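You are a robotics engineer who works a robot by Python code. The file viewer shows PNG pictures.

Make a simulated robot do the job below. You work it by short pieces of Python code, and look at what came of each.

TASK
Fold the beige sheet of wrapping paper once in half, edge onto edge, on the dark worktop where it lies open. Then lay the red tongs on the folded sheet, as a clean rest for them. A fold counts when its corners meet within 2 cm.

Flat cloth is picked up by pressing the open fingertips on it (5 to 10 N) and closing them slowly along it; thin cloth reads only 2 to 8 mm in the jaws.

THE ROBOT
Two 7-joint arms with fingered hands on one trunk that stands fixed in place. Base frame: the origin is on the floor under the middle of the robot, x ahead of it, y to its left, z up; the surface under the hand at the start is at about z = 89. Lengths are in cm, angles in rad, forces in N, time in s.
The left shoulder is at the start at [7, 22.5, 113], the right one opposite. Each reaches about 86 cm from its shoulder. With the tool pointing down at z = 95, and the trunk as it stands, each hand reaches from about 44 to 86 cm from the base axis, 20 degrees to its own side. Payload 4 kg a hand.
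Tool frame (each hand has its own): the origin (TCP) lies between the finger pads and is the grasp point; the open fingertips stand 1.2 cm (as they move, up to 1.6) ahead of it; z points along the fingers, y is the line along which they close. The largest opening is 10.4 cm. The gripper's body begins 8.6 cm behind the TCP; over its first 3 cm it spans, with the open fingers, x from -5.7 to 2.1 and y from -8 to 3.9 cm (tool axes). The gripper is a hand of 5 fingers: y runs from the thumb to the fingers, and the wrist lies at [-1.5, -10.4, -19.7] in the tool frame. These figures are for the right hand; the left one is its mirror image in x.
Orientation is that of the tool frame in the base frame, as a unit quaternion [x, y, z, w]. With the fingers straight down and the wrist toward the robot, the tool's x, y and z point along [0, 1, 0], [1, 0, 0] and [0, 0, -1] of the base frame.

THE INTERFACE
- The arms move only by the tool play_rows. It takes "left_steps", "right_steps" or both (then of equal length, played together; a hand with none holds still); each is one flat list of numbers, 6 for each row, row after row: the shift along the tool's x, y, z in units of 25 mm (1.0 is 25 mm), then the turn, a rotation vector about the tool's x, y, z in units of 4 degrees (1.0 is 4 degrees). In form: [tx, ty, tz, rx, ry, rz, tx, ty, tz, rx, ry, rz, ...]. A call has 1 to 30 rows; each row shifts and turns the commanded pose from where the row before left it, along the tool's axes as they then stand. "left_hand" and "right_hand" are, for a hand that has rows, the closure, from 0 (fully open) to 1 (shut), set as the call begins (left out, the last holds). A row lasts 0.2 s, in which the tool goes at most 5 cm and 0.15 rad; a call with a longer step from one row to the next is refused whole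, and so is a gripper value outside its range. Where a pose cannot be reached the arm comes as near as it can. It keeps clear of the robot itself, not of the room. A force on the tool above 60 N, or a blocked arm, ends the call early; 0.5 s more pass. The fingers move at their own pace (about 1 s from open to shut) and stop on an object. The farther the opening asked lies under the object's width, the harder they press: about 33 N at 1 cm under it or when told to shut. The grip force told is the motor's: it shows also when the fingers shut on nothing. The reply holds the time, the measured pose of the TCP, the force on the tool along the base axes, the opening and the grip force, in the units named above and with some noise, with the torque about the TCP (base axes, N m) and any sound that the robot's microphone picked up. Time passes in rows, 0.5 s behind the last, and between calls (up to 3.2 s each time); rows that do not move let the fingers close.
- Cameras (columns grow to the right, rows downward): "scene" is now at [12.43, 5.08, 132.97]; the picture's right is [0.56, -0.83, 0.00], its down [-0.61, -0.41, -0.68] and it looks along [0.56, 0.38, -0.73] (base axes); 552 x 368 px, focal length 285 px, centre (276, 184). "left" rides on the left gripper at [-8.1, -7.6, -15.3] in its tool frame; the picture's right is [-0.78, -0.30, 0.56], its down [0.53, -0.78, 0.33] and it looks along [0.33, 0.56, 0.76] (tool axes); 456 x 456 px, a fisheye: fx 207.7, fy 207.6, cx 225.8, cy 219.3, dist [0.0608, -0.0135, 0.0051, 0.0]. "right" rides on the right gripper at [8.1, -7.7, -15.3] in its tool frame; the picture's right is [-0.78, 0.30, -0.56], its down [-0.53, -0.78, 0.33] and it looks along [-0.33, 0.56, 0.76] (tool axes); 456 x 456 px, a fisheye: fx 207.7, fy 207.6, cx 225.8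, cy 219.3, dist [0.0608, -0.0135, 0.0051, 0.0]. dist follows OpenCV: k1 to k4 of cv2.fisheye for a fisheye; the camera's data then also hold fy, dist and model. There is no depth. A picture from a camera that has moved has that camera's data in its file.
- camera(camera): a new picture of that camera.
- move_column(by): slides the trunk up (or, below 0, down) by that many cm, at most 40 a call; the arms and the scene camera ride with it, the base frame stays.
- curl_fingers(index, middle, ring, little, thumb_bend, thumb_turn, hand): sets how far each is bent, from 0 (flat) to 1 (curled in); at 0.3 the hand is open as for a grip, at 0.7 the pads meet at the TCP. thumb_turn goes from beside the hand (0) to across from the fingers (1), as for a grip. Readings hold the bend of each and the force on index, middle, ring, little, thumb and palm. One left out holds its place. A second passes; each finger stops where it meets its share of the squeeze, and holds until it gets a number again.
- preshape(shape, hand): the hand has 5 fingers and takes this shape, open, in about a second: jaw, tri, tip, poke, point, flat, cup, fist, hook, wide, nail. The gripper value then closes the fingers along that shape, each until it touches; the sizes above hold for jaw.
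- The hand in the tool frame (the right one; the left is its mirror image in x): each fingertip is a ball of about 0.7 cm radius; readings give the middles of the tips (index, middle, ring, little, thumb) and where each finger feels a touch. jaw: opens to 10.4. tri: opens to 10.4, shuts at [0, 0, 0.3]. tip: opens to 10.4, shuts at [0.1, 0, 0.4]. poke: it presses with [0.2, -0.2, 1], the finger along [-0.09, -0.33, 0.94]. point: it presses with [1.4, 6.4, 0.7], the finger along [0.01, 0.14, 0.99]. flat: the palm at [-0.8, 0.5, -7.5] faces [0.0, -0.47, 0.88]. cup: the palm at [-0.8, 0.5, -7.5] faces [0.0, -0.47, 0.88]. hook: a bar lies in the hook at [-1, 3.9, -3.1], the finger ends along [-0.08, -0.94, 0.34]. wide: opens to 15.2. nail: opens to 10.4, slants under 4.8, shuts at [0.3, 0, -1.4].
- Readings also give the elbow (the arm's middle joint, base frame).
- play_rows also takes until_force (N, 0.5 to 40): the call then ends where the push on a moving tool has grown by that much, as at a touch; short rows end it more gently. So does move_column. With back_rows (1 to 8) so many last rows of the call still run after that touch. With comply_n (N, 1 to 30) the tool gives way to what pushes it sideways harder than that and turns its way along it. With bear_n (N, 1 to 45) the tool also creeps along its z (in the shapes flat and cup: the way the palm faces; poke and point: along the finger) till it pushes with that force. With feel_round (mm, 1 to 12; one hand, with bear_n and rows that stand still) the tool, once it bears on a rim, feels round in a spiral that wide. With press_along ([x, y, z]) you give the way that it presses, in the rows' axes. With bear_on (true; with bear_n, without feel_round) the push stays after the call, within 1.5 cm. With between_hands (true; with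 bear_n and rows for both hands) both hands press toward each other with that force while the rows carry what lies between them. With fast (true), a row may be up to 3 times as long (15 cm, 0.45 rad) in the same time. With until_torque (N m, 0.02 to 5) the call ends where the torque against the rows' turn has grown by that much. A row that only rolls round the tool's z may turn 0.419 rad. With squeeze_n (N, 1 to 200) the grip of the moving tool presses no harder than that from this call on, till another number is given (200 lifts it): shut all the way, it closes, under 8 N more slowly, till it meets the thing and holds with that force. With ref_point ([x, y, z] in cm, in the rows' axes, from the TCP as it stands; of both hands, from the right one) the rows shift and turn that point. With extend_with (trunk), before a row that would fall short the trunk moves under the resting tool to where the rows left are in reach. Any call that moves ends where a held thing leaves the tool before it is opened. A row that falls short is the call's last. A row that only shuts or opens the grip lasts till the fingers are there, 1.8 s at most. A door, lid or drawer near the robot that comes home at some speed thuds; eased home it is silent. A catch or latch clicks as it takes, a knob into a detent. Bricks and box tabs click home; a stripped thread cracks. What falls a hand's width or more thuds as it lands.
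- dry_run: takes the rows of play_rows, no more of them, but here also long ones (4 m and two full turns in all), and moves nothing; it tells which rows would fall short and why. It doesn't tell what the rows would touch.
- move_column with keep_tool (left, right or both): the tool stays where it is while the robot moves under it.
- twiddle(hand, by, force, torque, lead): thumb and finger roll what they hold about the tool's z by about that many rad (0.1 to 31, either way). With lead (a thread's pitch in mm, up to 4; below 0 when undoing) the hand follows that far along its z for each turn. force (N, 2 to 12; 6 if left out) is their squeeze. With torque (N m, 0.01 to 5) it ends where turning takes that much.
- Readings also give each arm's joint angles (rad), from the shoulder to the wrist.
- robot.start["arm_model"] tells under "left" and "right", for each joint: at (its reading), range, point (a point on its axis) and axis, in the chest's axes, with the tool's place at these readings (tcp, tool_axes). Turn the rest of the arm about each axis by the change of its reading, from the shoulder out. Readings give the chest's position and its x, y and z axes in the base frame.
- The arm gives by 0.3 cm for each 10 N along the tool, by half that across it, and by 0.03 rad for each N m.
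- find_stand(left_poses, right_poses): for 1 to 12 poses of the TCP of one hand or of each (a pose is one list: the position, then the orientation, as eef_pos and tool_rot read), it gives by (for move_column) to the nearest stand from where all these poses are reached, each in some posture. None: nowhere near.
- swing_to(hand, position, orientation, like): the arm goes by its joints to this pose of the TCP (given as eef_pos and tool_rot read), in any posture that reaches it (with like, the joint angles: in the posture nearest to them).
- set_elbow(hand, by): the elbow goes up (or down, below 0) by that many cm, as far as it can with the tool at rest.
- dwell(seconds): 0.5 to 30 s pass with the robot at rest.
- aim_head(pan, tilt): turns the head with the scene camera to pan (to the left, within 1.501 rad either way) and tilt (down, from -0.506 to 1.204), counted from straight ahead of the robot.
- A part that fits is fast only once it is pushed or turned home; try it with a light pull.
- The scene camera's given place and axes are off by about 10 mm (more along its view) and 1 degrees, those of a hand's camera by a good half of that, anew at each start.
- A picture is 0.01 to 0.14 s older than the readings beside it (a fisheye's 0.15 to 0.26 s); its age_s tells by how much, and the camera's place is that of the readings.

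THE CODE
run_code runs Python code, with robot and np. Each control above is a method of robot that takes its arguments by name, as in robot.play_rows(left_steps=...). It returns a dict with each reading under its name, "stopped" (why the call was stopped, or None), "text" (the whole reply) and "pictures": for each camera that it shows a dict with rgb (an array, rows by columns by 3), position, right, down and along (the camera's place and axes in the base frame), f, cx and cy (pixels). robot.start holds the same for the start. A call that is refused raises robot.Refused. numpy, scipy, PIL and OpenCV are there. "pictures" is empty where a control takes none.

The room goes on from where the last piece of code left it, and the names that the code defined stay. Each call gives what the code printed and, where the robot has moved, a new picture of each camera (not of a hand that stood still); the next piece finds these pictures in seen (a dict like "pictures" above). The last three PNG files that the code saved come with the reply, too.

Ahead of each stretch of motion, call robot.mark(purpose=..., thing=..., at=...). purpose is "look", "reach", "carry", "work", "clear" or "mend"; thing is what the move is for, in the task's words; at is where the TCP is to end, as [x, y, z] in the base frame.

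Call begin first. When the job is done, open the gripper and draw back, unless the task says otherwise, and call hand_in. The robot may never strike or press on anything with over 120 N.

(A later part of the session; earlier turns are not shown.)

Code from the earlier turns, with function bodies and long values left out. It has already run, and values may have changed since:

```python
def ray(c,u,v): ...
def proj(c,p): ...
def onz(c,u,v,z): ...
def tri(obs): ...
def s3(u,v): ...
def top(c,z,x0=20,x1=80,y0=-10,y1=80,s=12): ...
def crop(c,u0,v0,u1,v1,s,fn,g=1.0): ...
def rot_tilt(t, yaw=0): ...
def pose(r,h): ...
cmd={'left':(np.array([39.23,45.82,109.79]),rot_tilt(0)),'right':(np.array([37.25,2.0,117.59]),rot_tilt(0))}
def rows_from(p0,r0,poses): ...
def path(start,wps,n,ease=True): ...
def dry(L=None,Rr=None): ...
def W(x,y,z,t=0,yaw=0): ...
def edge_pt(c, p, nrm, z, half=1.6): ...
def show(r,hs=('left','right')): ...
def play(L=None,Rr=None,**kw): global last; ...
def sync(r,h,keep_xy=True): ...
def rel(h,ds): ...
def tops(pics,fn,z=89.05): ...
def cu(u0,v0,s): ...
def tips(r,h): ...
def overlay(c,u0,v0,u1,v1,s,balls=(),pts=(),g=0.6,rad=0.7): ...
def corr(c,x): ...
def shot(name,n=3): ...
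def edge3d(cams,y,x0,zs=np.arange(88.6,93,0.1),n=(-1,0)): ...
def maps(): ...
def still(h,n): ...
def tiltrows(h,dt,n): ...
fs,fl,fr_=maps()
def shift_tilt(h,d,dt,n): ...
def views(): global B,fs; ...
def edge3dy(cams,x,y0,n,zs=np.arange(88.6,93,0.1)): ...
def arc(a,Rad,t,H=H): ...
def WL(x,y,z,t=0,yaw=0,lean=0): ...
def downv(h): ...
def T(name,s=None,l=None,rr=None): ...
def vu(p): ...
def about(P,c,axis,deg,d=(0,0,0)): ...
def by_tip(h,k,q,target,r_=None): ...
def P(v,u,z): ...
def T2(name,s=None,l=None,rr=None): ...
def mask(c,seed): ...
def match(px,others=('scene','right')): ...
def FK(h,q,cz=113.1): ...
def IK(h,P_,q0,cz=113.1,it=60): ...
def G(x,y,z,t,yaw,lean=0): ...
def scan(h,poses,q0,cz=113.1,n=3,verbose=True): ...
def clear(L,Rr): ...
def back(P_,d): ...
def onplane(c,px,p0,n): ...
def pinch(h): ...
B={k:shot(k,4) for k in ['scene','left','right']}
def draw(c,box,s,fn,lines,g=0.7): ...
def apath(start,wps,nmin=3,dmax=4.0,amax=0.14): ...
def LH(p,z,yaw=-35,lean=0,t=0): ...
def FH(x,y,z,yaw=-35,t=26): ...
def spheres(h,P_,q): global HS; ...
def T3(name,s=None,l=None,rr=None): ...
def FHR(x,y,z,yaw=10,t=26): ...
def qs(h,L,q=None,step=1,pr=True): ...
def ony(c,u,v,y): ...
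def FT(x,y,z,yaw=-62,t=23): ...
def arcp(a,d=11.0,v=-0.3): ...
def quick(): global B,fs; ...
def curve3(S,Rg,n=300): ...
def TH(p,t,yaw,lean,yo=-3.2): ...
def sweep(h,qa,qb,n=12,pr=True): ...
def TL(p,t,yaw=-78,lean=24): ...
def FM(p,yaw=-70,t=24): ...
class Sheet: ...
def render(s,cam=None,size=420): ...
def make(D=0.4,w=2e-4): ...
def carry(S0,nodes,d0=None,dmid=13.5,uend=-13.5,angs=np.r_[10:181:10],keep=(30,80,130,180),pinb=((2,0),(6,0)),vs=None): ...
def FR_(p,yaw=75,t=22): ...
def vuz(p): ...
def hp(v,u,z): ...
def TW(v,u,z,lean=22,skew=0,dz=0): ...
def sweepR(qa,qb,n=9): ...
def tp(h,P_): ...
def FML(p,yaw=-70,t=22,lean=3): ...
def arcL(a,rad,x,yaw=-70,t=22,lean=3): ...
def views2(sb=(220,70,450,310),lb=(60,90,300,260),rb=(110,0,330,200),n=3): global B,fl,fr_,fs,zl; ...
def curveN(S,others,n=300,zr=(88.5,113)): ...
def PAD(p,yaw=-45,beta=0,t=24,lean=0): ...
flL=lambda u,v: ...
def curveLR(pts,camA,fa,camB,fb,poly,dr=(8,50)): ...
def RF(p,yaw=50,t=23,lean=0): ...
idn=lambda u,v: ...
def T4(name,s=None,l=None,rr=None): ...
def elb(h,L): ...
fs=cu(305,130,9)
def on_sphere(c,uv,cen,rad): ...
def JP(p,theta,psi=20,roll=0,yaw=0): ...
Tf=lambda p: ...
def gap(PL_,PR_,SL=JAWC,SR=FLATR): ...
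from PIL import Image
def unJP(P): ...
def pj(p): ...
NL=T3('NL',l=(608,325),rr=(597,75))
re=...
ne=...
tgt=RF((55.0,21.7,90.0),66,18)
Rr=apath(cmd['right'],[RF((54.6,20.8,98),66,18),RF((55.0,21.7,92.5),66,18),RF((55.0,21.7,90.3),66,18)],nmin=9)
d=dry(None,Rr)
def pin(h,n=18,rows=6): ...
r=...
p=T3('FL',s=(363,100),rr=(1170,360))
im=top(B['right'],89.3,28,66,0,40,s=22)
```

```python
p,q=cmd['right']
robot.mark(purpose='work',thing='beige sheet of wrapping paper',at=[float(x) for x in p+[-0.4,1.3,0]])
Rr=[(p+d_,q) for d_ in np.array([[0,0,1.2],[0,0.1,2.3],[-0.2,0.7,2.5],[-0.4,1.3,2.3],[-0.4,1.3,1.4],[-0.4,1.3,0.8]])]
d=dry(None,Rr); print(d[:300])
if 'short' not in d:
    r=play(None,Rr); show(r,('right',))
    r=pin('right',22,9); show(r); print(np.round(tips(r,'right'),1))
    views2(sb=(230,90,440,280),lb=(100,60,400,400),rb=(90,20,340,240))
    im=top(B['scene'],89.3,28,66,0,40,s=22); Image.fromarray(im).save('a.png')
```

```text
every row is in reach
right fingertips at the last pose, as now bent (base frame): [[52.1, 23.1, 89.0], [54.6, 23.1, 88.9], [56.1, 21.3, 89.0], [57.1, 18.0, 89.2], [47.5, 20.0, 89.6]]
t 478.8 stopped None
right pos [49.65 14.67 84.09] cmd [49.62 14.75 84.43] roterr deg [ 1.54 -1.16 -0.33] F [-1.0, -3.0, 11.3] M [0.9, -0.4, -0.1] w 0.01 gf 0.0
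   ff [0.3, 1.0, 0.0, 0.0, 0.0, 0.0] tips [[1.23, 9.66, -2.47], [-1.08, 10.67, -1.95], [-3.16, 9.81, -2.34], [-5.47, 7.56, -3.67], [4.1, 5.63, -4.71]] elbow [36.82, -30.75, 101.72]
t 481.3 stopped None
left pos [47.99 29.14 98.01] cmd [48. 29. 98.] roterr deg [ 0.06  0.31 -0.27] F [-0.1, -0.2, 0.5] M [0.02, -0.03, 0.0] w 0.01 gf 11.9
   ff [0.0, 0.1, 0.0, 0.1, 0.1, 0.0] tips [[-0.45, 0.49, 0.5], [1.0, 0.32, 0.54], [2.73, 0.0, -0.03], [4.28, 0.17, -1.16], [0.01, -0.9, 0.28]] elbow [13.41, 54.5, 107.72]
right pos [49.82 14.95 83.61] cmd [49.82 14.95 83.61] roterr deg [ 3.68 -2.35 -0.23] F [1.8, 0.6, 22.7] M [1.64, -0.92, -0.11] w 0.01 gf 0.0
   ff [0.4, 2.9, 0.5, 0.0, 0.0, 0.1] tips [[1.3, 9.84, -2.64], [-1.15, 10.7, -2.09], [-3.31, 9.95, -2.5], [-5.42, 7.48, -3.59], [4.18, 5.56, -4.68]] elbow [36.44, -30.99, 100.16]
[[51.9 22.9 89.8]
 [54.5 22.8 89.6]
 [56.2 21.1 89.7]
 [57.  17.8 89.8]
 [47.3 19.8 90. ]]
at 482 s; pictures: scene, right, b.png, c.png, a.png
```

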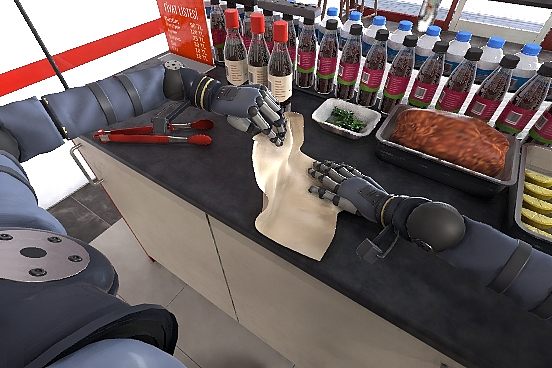

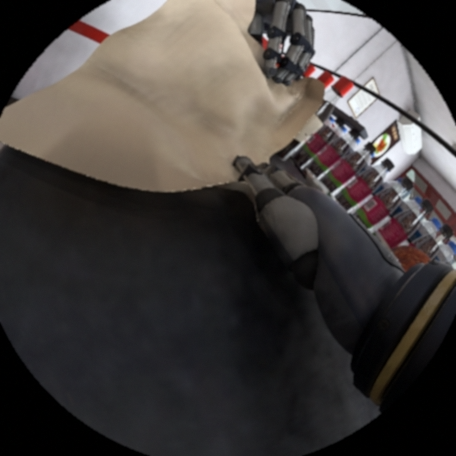

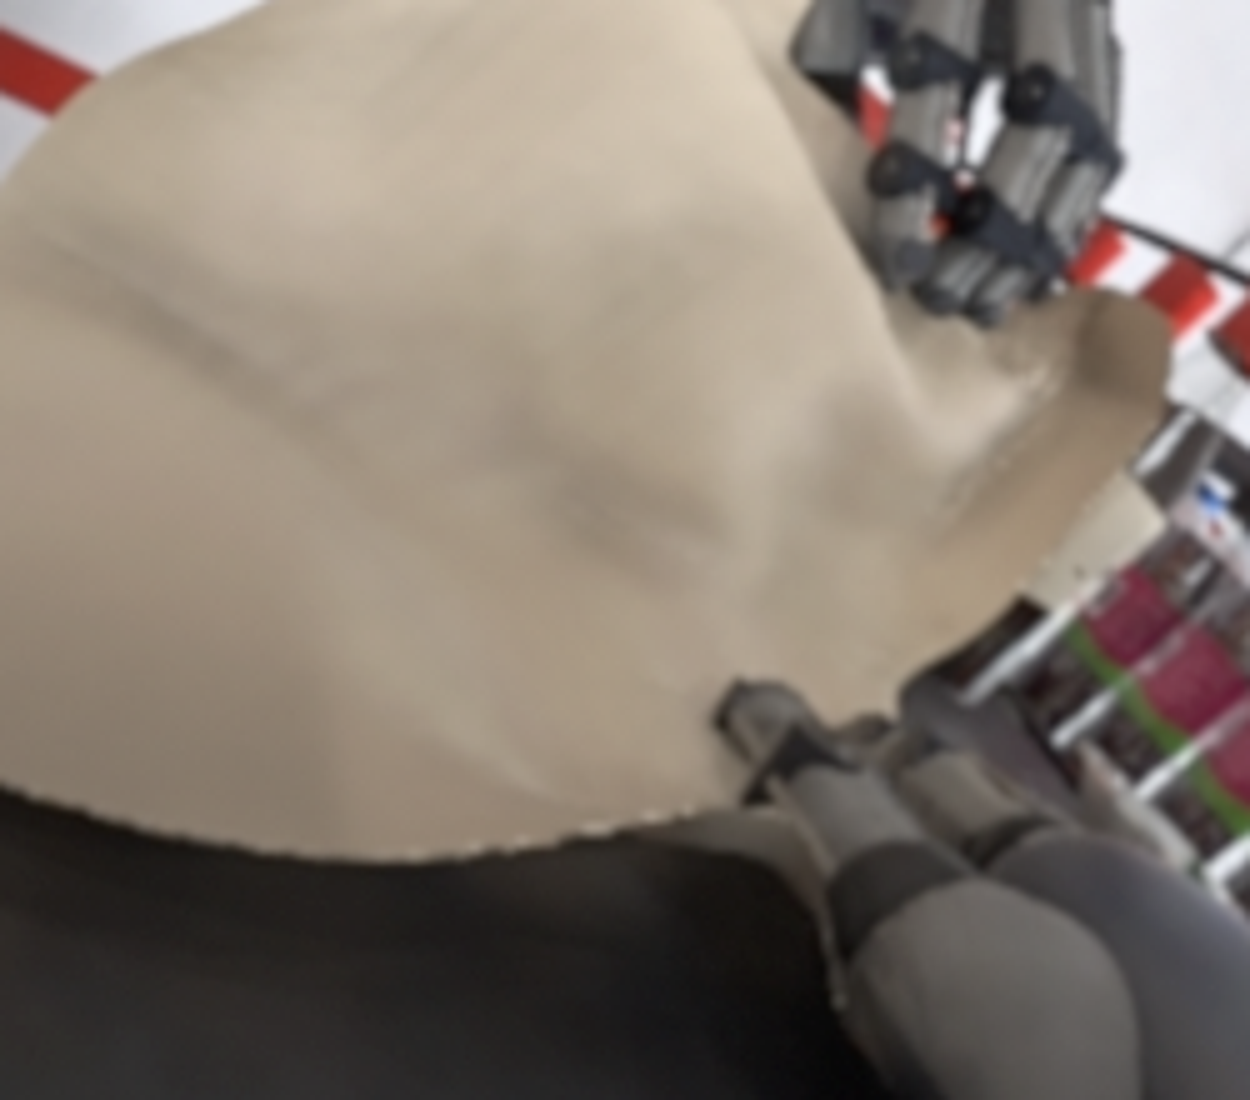

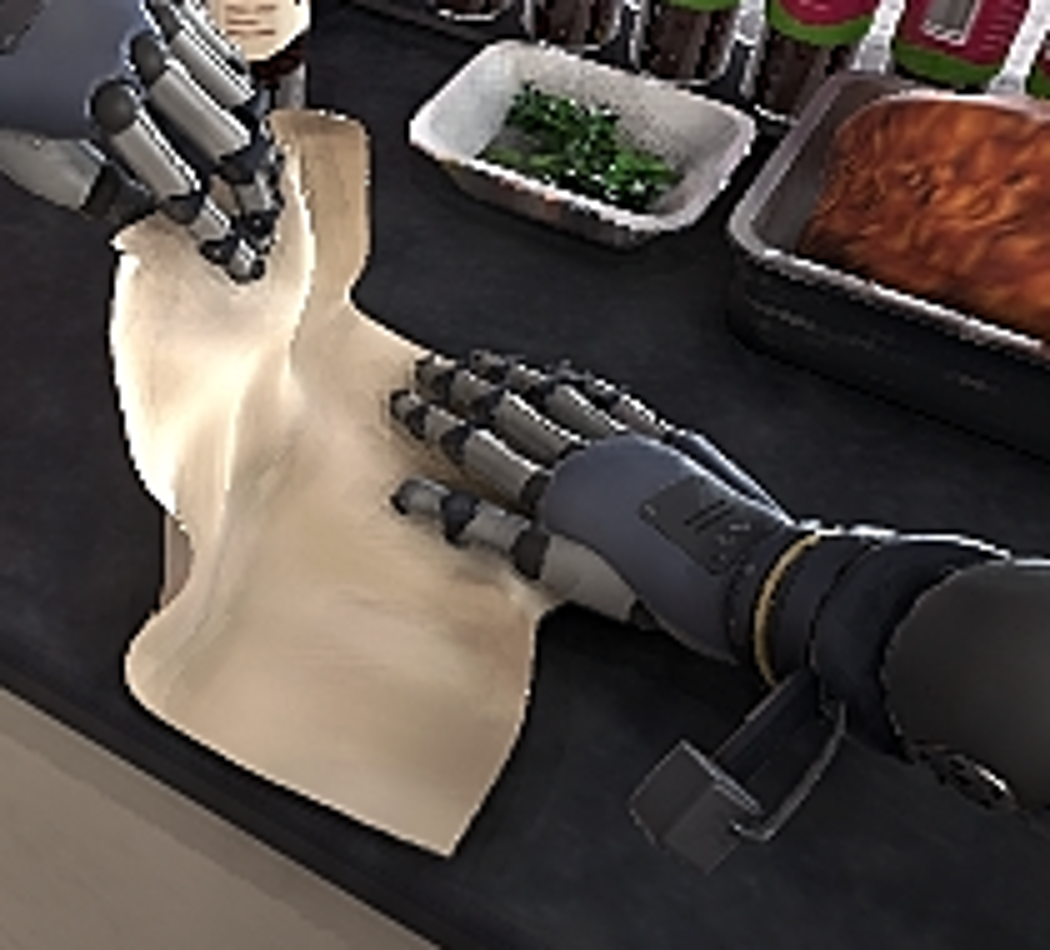

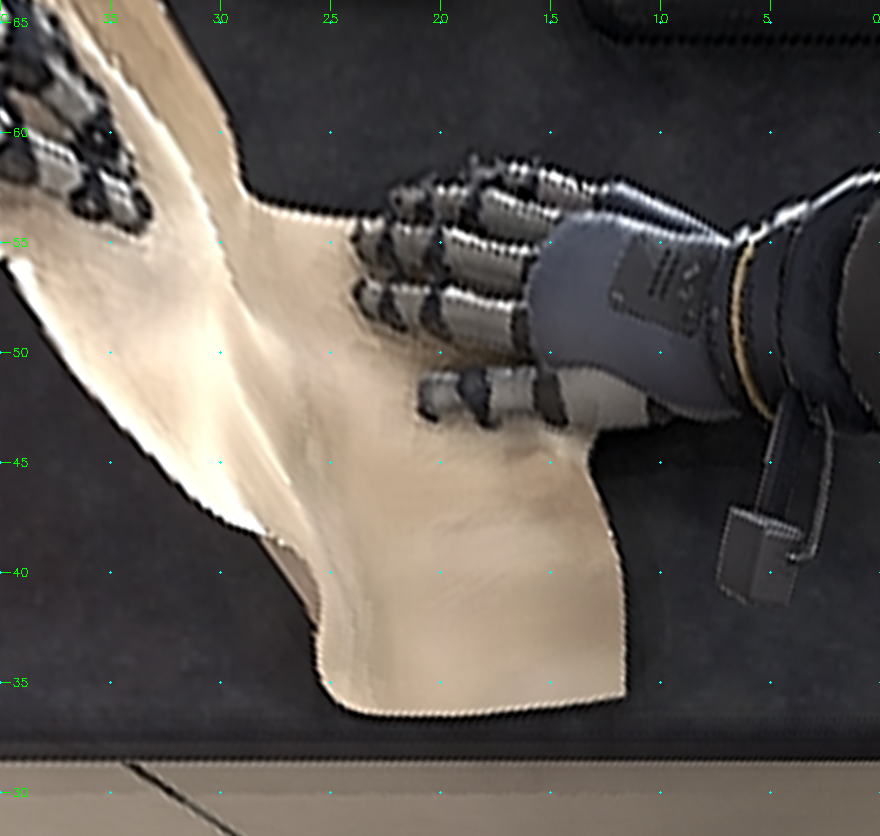

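```python
p,q=cmd['right']; cmd['right']=(p+[0,0,-1.2],q)
robot.mark(purpose='mend',thing='beige sheet of wrapping paper',at=[51,28,98])
Rr=path(cmd['right'],[RF((54.5,22.5,93),66,18),RF((56,22,97.5),66,18)],8)
L=[cmd['left']]*3+path(cmd['left'],[JP((51.5,28,98),52,15,-5,4)],5)
d=dry(L,Rr); print(d[:500]); clear(L,Rr)
if 'short' not in d:
    r=play(L,Rr); show(r)
    cmd['right']=(pose(r,'right')[0],cmd['right'][1])
    views2(sb=(230,90,440,280),lb=(100,60,400,400),rb=(40,20,300,260))
    im=top(B['scene'],89.3,28,66,0,40,s=22); Image.fromarray(im).save('d.png')
```

```text
every row is in reach
left fingertips at the last pose, as now bent (base frame): [[51.1, 27.3, 97.8], [52.5, 27.7, 98.1], [54.0, 28.5, 98.7], [55.2, 29.3, 100.1], [51.6, 28.5, 97.1]]
right fingertips at the last pose, as now bent (base frame): [[53.4, 21.8, 97.0], [55.8, 21.9, 96.9], [57.4, 20.1, 97.1], [58.3, 17.0, 97.5], [48.7, 18.9, 97.9]]
gap between the arms: [9.9, 9.0, 8.0, 6.9, 5.5, 4.2, 3.3, 2.9] 
lowest non-tip part: 86.4
t 484.4 stopped None
left pos [51.57 28.07 98.06] cmd [51.5 28.  98. ] roterr deg [-0.19  0.27 -0.52] F [0.0, 0.2, 0.0] M [-0.02, -0.01, -0.03] w 0.01 gf 12.0
   ff [0.0, 0.0, 0.1, 0.0, 0.1, 0.0] tips [[-0.45, 0.49, 0.5], [1.0, 0.32, 0.54], [2.73, 0.0, -0.03], [4.28, 0.17, -1.16], [0.01, -0.9, 0.28]] elbow [16.53, 53.24, 106.04]
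right pos [50.8  13.55 91.75] cmd [51.14 13.78 92.34] roterr deg [-0.38 -0.17 -0.24] F [0.0, -1.0, 0.1] M [0.0, 0.0, 0.01] w 0.01 gf 0.1
   ff [0.1, 0.1, 0.0, 0.0, 0.1, 0.0] tips [[1.21, 9.65, -2.38], [-1.11, 10.57, -1.87], [-3.33, 9.7, -2.3], [-5.5, 7.59, -3.57], [4.09, 5.64, -4.68]] elbow [38.08, -31.84, 107.52]
at 484 s; pictures: scene, right, left, b.png, c.png, d.png
```

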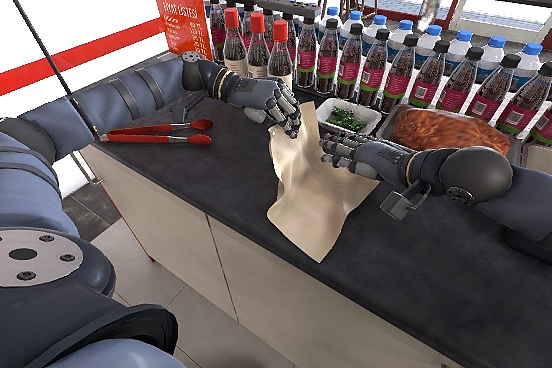

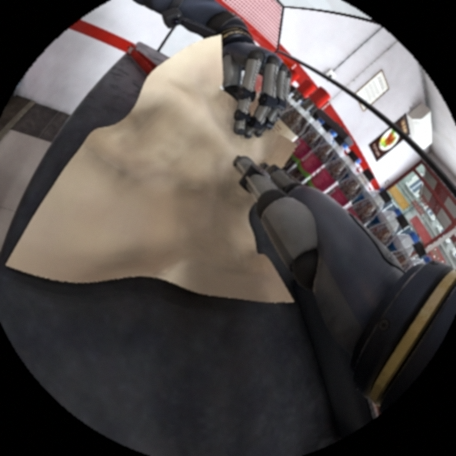

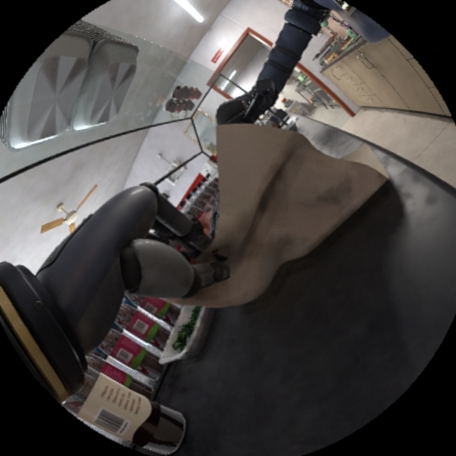

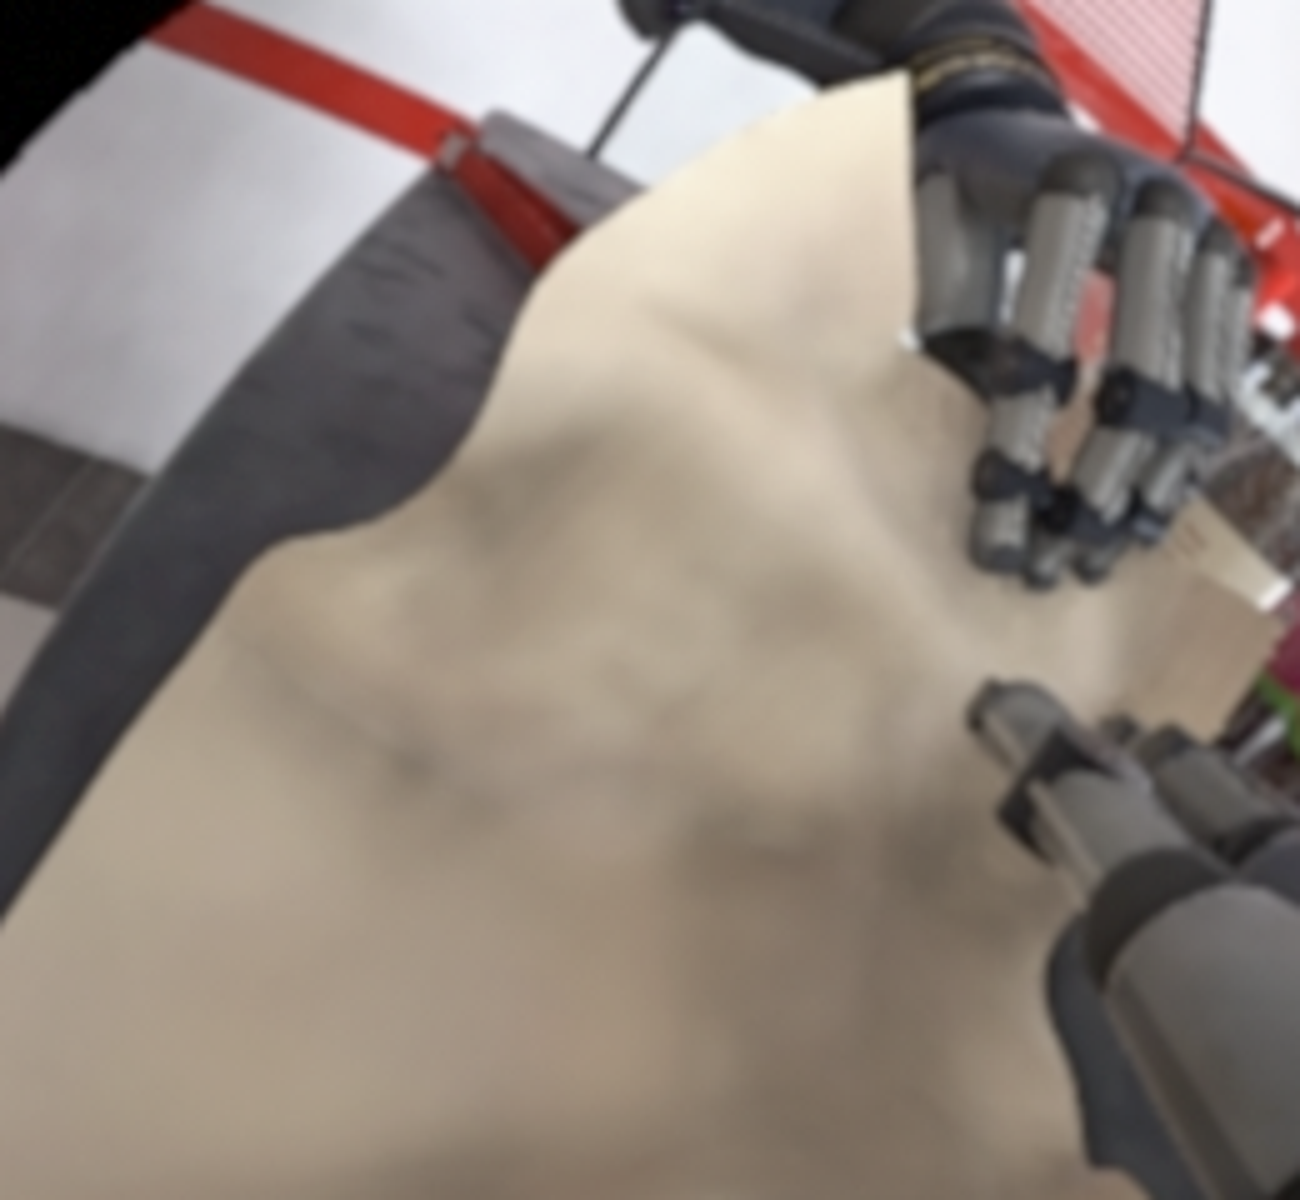

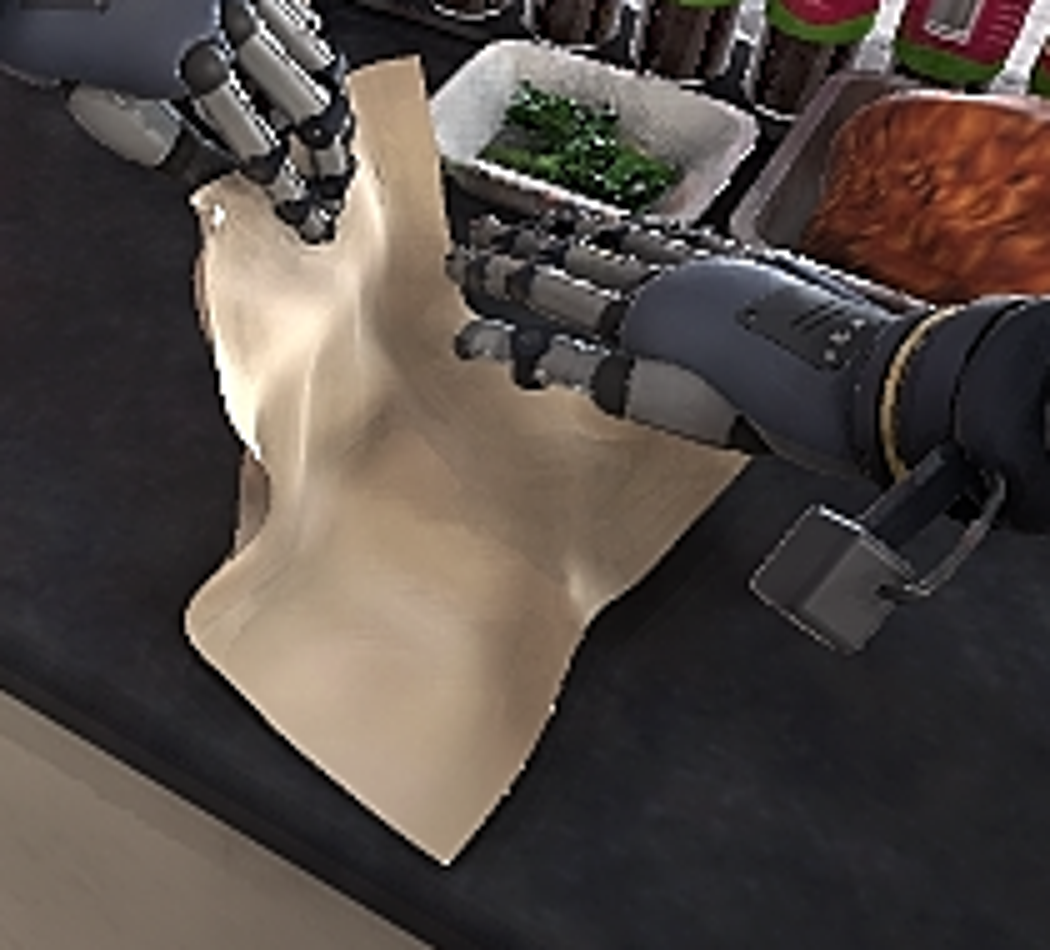

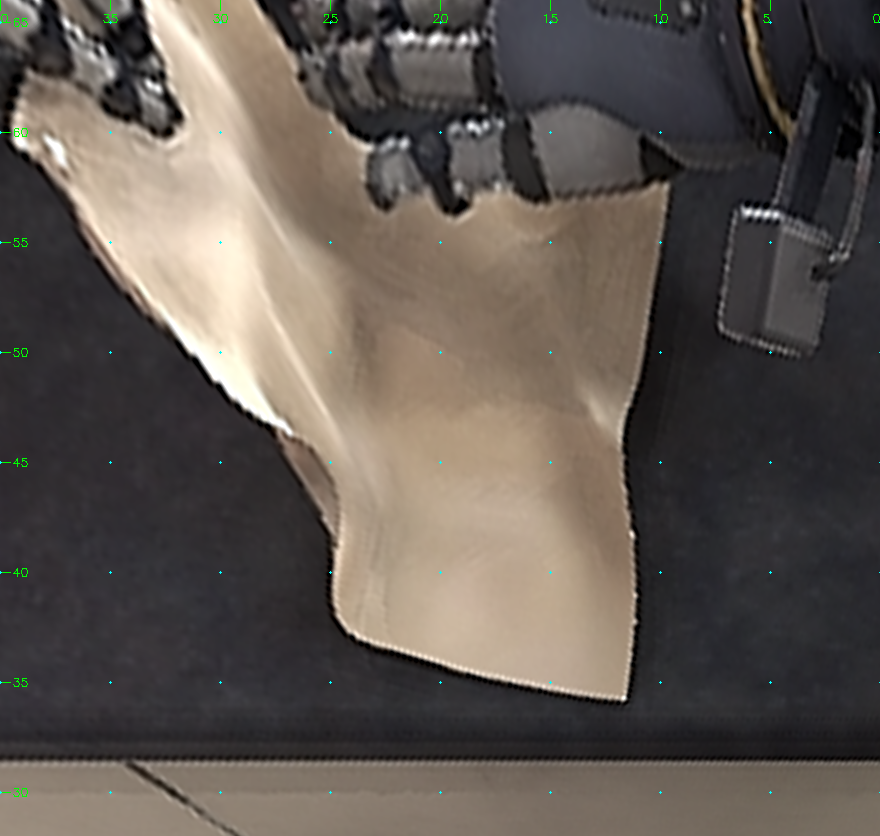

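```python
def sraw(u,v): return tuple(fs(u,v))
NR=T4('NR',s=sraw(446,864),rr=(5,265))
FR=T4('FR',s=sraw(752,457),rr=(293.5,302.5))
p=T4('mid',s=sraw(588,620),rr=(155,278))
p=T3('FL',s=(418,55),rr=(1285,625)); print(pj(p))
p=T3('NL',s=(215,212),rr=(908,70)); print(pj(p))
p=T3('nh',s=(186,625),rr=(255,560)); print(pj(p))
print(np.round(onz(B['left'],246,302,89.5),1), np.round(onz(B['left'],388,180,89.5),1))
crop(B['right'],180,120,340,330,6,'b.png',0.8)
crop(B['left'],150,100,420,330,5,'a.png',0.7)
```

```text
NR [34.1 11.5 89.6] err 0.7
FR [48.9  8.2 97.7] err 7.0
mid [43.5 11.2 92.4] err 1.4
FL [ 60.3  28.  100.8] err 0.2
[[419, 54], [283, 1129], [1284, 625]]
NL [ 42.6  26.1 104.7] err 1.7
[[218, 208], [588, 316], [899, 70]]
nh [36.6 23.7 91.7] err 5.0
[[186, 610], [1417, 552], [230, 574]]
[58.9 23.7 89.5] [36.6 22.  89.5]
at 484 s; pictures: b.png, a.png
```

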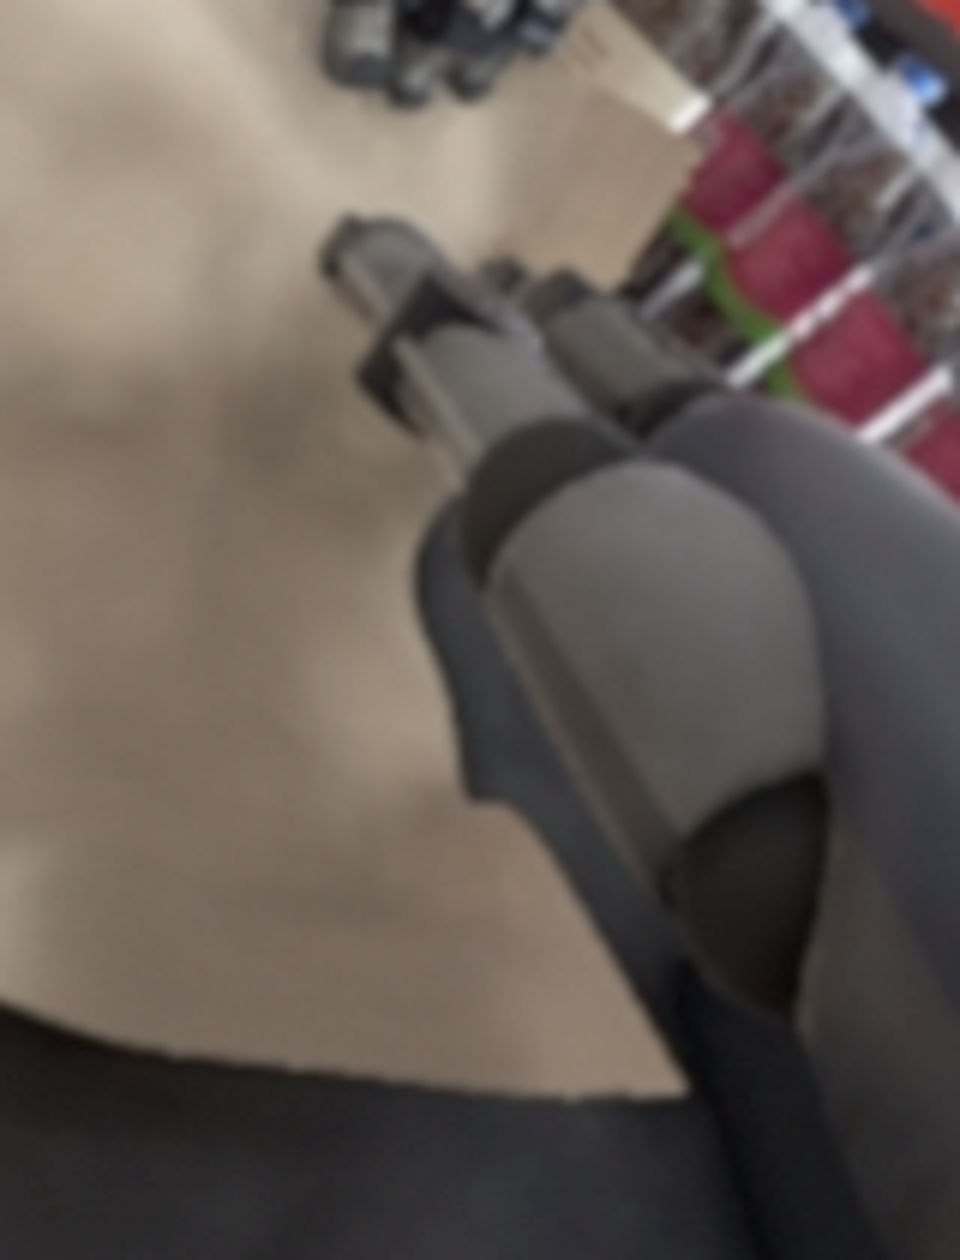

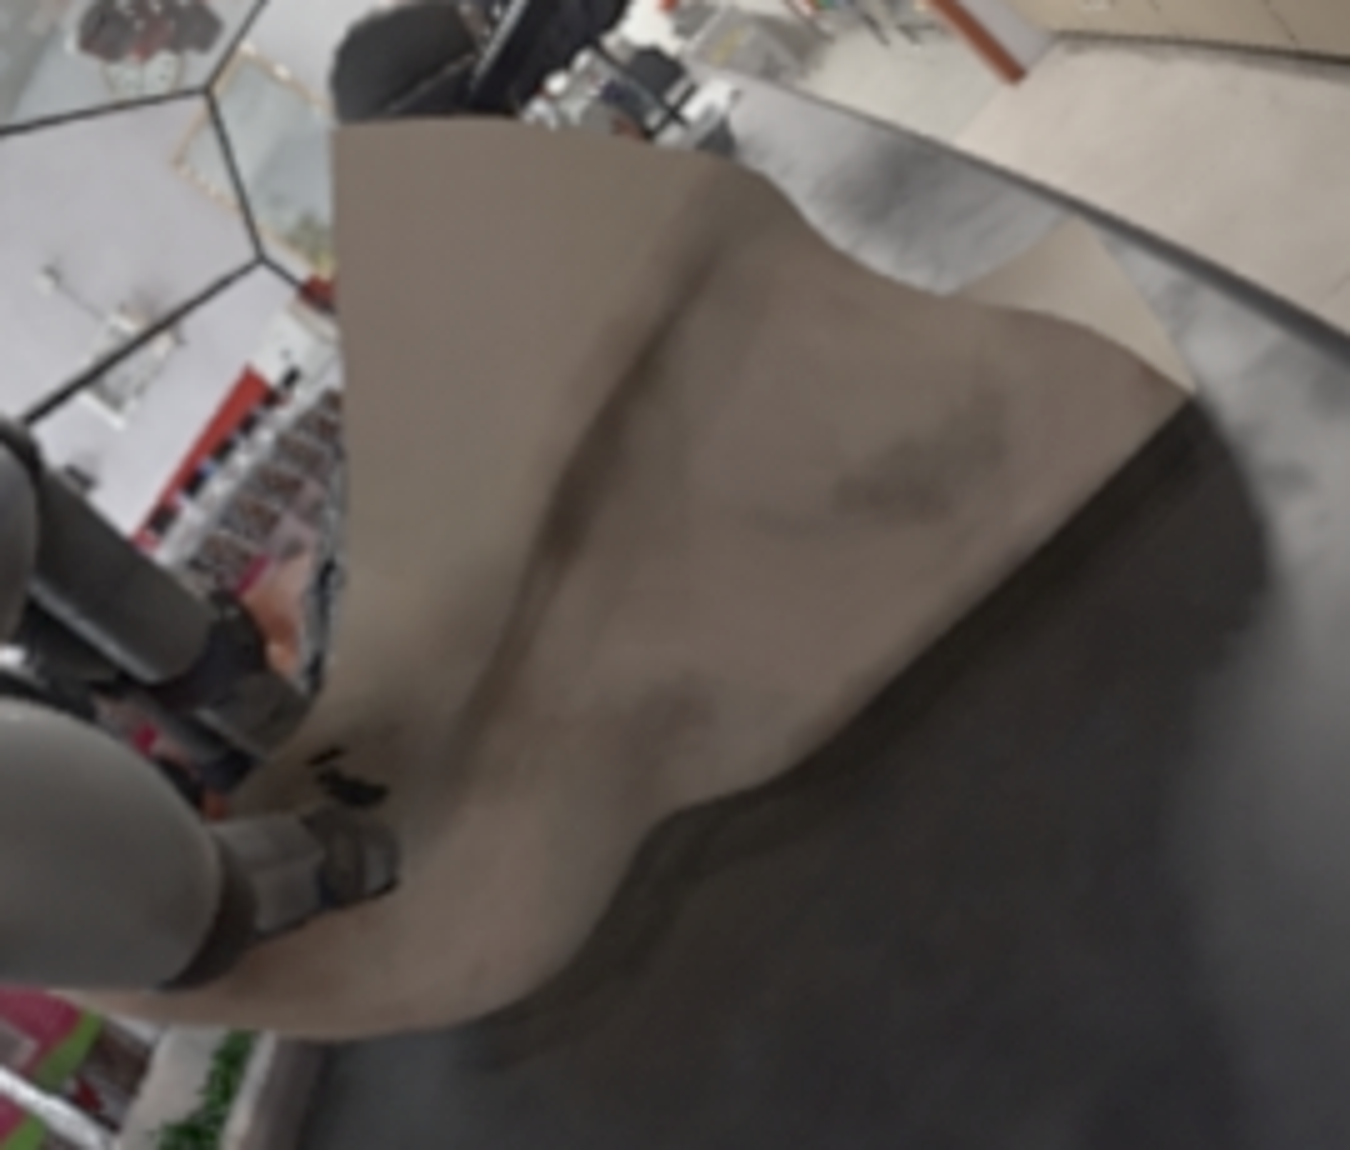

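```python
g=lambda u,v:(180+u/6,120+v/6)
for uv in [(690,1095),(510,805),(470,795),(420,570),(450,510)]:
    print(uv,[np.round(onz(B['right'],*g(*uv),z),1).tolist() for z in (89.5,91,93,95)])
cR=lambda u,v:g(u,v)
fe=curveN([(752,457),(700,520),(640,585),(588,620)],[(B['right'],cR,[(690,1095),(400,1085),(150,1050),(0,1000),(-150,950),(-300,950)])])
fe=curveN([(418,55),(432,130),(445,220),(455,280),(480,320)],[(B['left'],cu(150,100,5),[(0,980),(100,1010),(300,1038),(450,1025),(530,990)])])
```

```text
(690, 1095) [[63.5, 9.7, 89.5], [60.9, 9.4, 91.0], [57.4, 8.9, 93.0], [53.9, 8.4, 95.0]]
(510, 805) [[60.2, 16.7, 89.5], [58.0, 15.6, 91.0], [54.9, 14.2, 93.0], [51.9, 12.7, 95.0]]
(470, 795) [[58.9, 16.8, 89.5], [56.7, 15.7, 91.0], [53.9, 14.2, 93.0], [51.1, 12.8, 95.0]]
(420, 570) [[59.8, 23.2, 89.5], [57.6, 21.4, 91.0], [54.6, 19.1, 93.0], [51.7, 16.7, 95.0]]
(450, 510) [[62.2, 26.0, 89.5], [59.7, 23.9, 91.0], [56.4, 21.2, 93.0], [53.1, 18.5, 95.0]]
(752, 457) [53.6  9.2 93.1] [0.2]
(700, 520) [50.1  9.7 92.5] [0.]
(640, 585) [46.  10.4 92.5] [0.1]
(588, 620) [44.8 11.6 90.8] [0.1]
(418, 55) [61.6 28.6 99.9] [0.2]
(432, 130) [61.3 27.4 96.7] [0.2]
(445, 220) [60.5 25.9 93. ] [0.3]
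(455, 280) [59.6 24.6 90.7] [0.3]
(480, 320) [59.5 23.1 89. ] [0.1]
at 484 s; pictures: none, as the robot has not moved
```

```python
tgt=RF((57.2,21.6,90.0),63,18)
robot.mark(purpose='work',thing='beige sheet of wrapping paper',at=[float(x) for x in tgt[0]])
Rr=apath(cmd['right'],[RF((57.2,21.6,94.5),63,18),RF((57.2,21.6,89.8),63,18)],nmin=7)
d=dry(None,Rr); print(len(Rr),d[:300]); clear(None,Rr)
if 'short' not in d:
    r=play(None,Rr); show(r,('right',))
    r=pin('right',22,9); show(r); print(np.round(tips(r,'right'),1))
    views2(sb=(230,90,440,280),lb=(150,100,420,330),rb=(0,0,340,260))
    im=top(B['scene'],89.3,28,66,0,40,s=22); Image.fromarray(im).save('b.png')
```

```text
7 every row is in reach
right fingertips at the last pose, as now bent (base frame): [[54.8, 21.7, 89.8], [57.3, 21.7, 89.6], [58.8, 19.8, 89.7], [59.7, 16.7, 90.3], [50.2, 19.1, 90.8]]
gap between the arms: [3.6, 4.5, 5.4, 6.3, 7.2, 8.1, 8.7] 
lowest non-tip part: 87.9
t 486.2 stopped None
right pos [51.97 13.66 84.51] cmd [51.91 13.65 84.64] roterr deg [-0.23  0.03 -0.19] F [0.3, -0.2, 0.5] M [0.04, 0.02, 0.02] w 0.01 gf 0.0
   ff [0.0, 0.1, 0.0, 0.1, 0.0, 0.1] tips [[1.21, 9.65, -2.38], [-1.13, 10.69, -2.02], [-3.33, 9.7, -2.3], [-5.5, 7.59, -3.57], [4.09, 5.64, -4.68]] elbow [37.32, -30.87, 102.8]
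t 488.5 stopped None
left pos [51.33 27.99 98.06] cmd [51.5 28.  98. ] roterr deg [-0.08  0.06 -0.42] F [1.5, 0.2, -0.2] M [0.0, 0.01, 0.0] w 0.01 gf 11.6
   ff [0.0, 0.1, 0.1, 0.0, 0.1, 0.1] tips [[-0.45, 0.49, 0.5], [1.0, 0.32, 0.54], [2.73, 0.0, -0.03], [4.28, 0.17, -1.16], [0.01, -0.9, 0.28]] elbow [16.59, 53.63, 105.73]
right pos [52.   13.91 83.36] cmd [52.   13.91 83.36] roterr deg [ 3.37 -2.31  0.06] F [0.1, -2.0, 22.1] M [1.67, -0.94, -0.04] w 0.01 gf 0.0
   ff [0.9, 1.1, 0.7, 0.1, 0.0, 0.0] tips [[1.05, 9.79, -2.64], [-1.16, 10.89, -2.26], [-3.3, 9.91, -2.53], [-5.51, 7.55, -3.57], [4.0, 5.62, -4.75]] elbow [36.17, -31.32, 100.84]
[[54.7 21.6 89.5]
 [57.2 21.7 89.6]
 [58.6 19.8 89.5]
 [59.4 16.5 89.6]
 [49.9 18.8 89.8]]
at 489 s; pictures: scene, right, a.png, c.png, b.png
```

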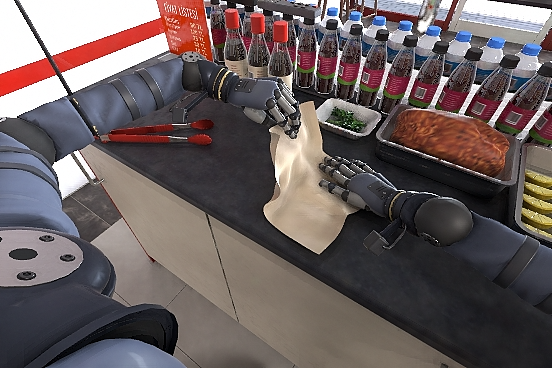

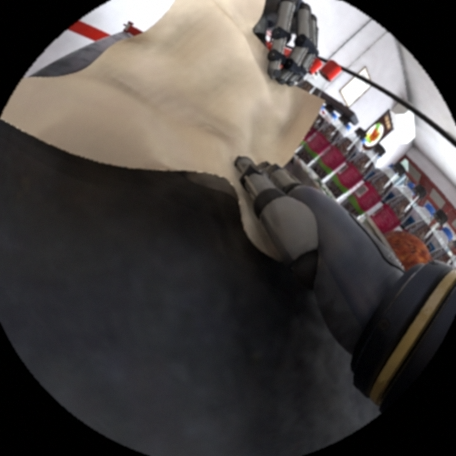

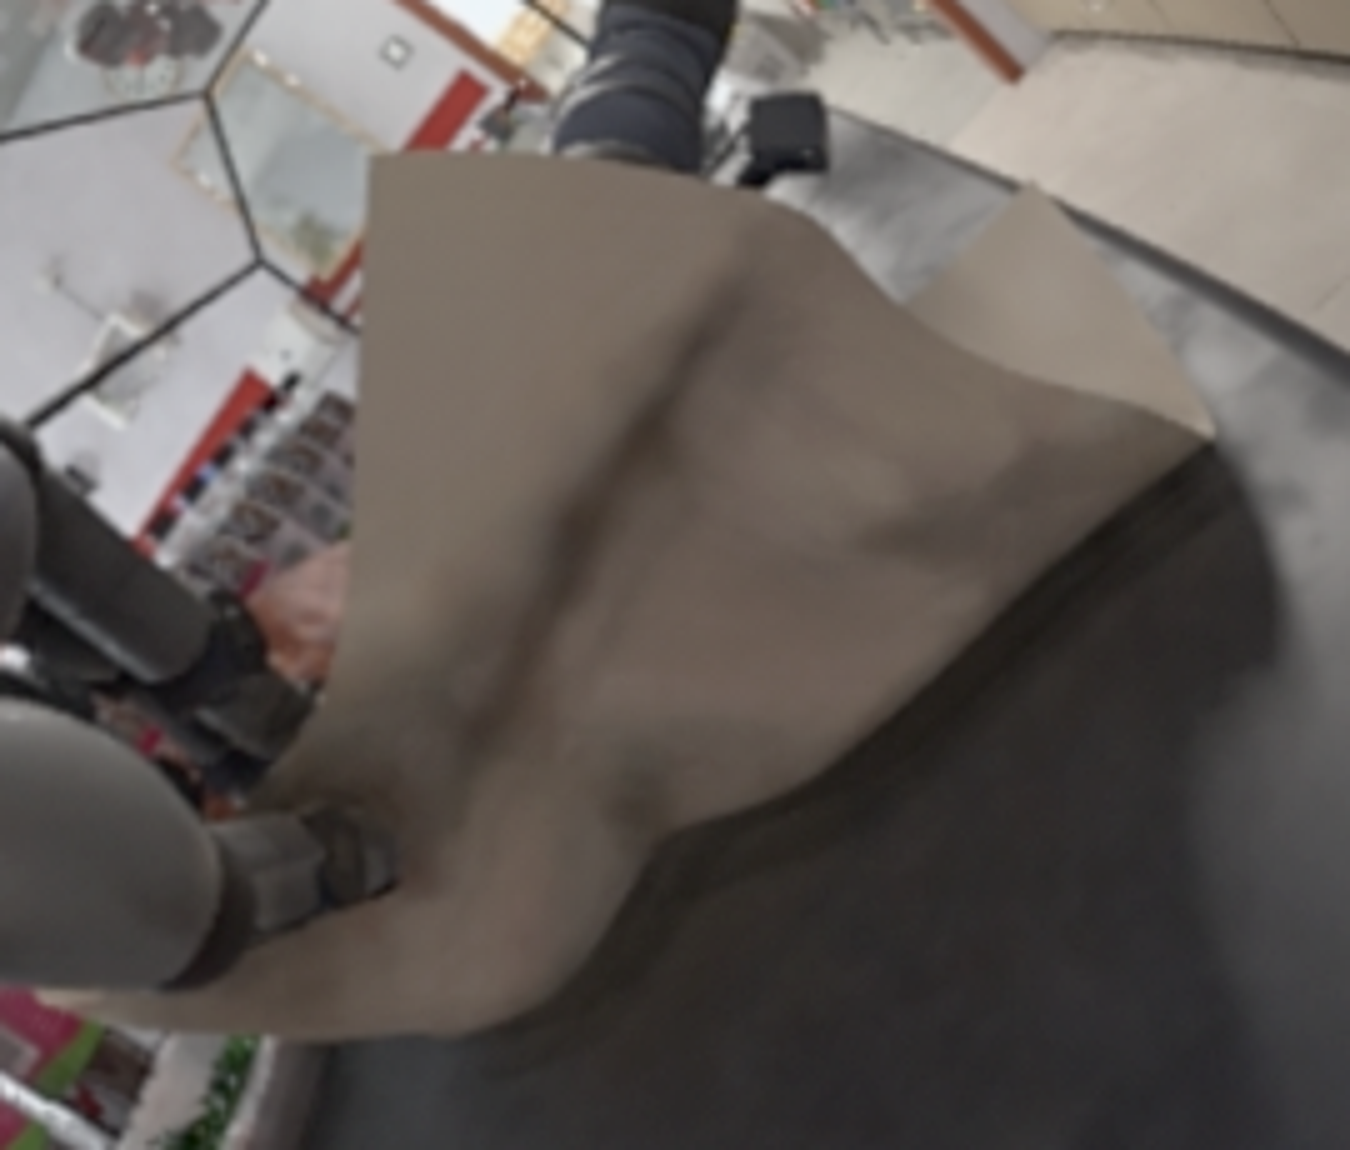

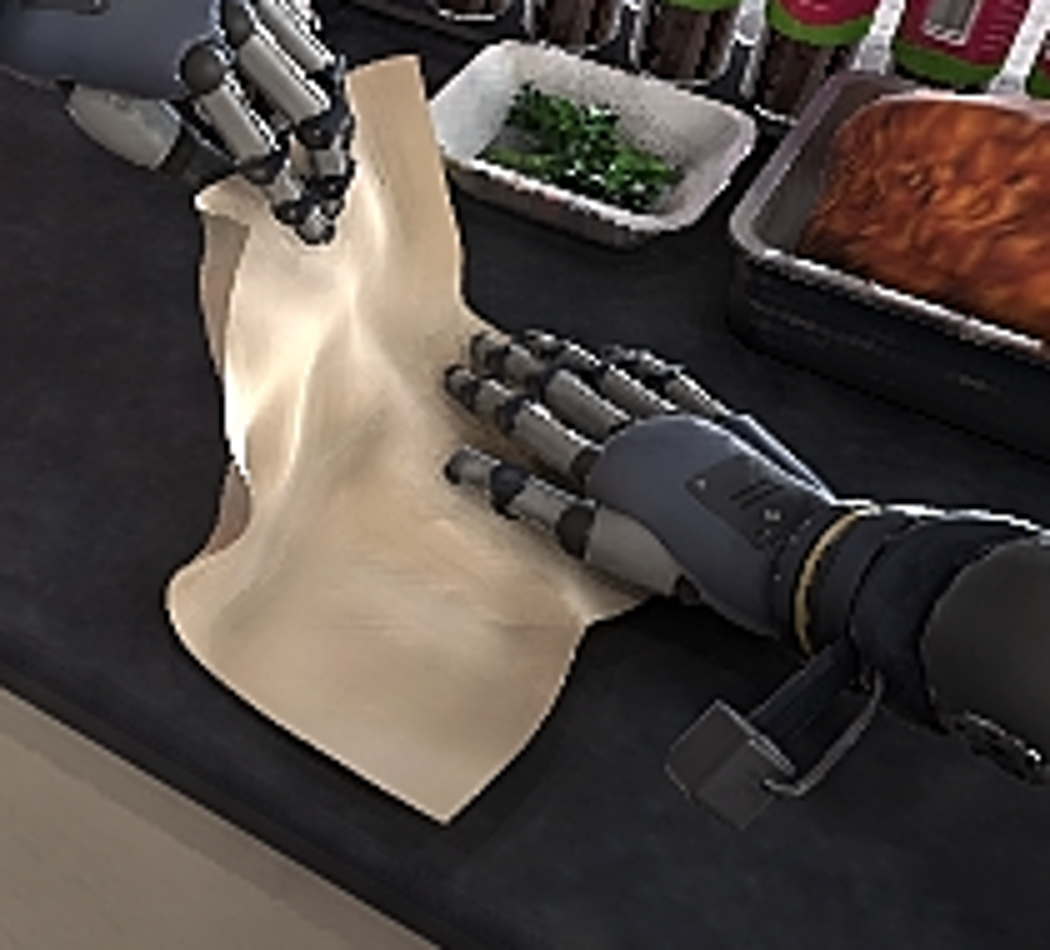

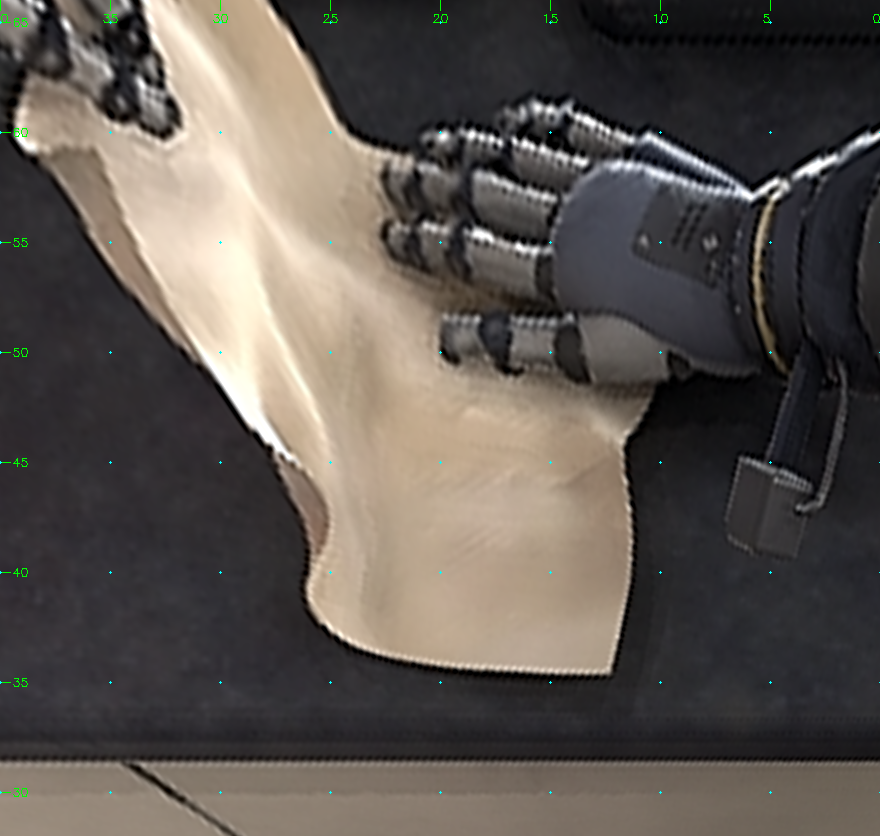

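```python
def ARC(C,th,rad,yaw,psi=15,roll=0,dth=0):
    n=np.array([-np.sin(np.radians(yaw)),np.cos(np.radians(yaw)),0]); e=n*np.cos(np.radians(th))+np.array([0,0,1])*np.sin(np.radians(th))
    return JP(np.array(C)+rad*e,th+dth,psi,roll,yaw),e
C=np.array([47.7,23.4,89.4])
P0,e0=ARC(C,58,10.8,-10,psi=20,roll=0)
L=apath(cmd['left'],[P0],nmin=5)
d=dry(L); print(len(L),d[:300]); clear(L,None); print(elb('left',L)); print(P0[0])
for th,ps in [(80,22),(100,25),(115,27),(125,27),(135,27)]:
    P_,_=ARC(C,th,11.5,-10,psi=ps); print(th,np.round(P_[0],1),gap(P_,pose(r,'right')))
```

```text
5 every row is in reach
left fingertips at the last pose, as now bent (base frame): [[48.2, 28.4, 98.3], [49.7, 28.6, 98.6], [51.2, 29.1, 99.3], [52.4, 29.7, 100.9], [48.9, 29.6, 97.8]]
gap between the arms: [9.7, 9.9, 10.1, 10.3, 10.5] 
lowest non-tip part: 86.6
([[17.0, 53.0, 104.0], [16.0, 53.0, 104.0], [16.0, 53.0, 105.0]], array([ 0.71,  1.22, -0.58,  1.59,  2.49, -1.32, -1.61]), np.float64(0.0))
[48.69 29.04 98.56]
80 [ 48.   25.4 100.7] (10.5, (np.int64(0), np.int64(4)), 99.3)
100 [ 47.4  21.4 100.7] (9.1, (np.int64(0), np.int64(4)), 99.2)
115 [46.9 18.6 99.8] (6.9, (np.int64(6), np.int64(17)), 98.2)
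125 [46.6 16.9 98.8] (4.9, (np.int64(6), np.int64(17)), 97.2)
135 [46.3 15.4 97.5] (2.9, (np.int64(7), np.int64(17)), 95.8)
at 489 s; pictures: scene
```

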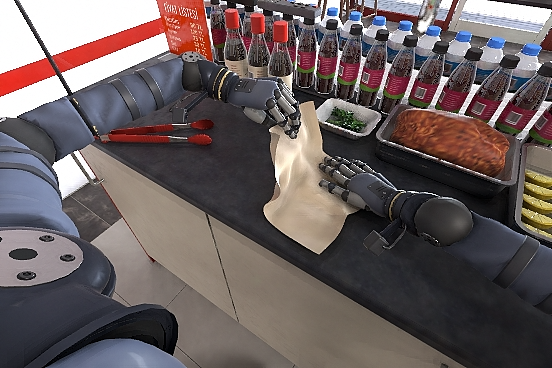

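```python
robot.mark(purpose='work',thing='beige sheet of wrapping paper',at=[float(x) for x in P0[0]])
r=play(L,until_force=5); show(r,('left',))
if not r['stopped']:
    a=[float(x) for x in cmd['left'][1].inv().apply(e0)]
    r=play([cmd['left']]*5,None,bear_n=3,press_along=a); show(r)
    print(r['text'][:600])
cmd['left']=(pose(r,'left')[0],cmd['left'][1])
views2(sb=(230,90,440,280),lb=(150,100,420,330),rb=(0,0,340,260))
```

```text
t 490.5 stopped stopped in row 4 (left hand): the force on the tool changed by as much as was asked; the commanded pose now lies on the row's line, as far along as the tool got
left pos [49.79 28.5  98.22] cmd [48.69 29.04 98.56] roterr deg [-2.21  0.72  2.69] F [1.2, -1.8, -1.2] M [0.02, 0.01, 0.02] w 0.01 gf 11.5
   ff [0.1, 0.0, 0.1, 0.0, 0.0, 0.0] tips [[-0.45, 0.49, 0.5], [1.03, 0.19, 0.4], [2.73, 0.0, -0.03], [4.28, 0.17, -1.16], [0.01, -0.9, 0.28]] elbow [16.53, 53.4, 106.42]
at 491 s; pictures: scene, left, a.png, b.png, c.png
```

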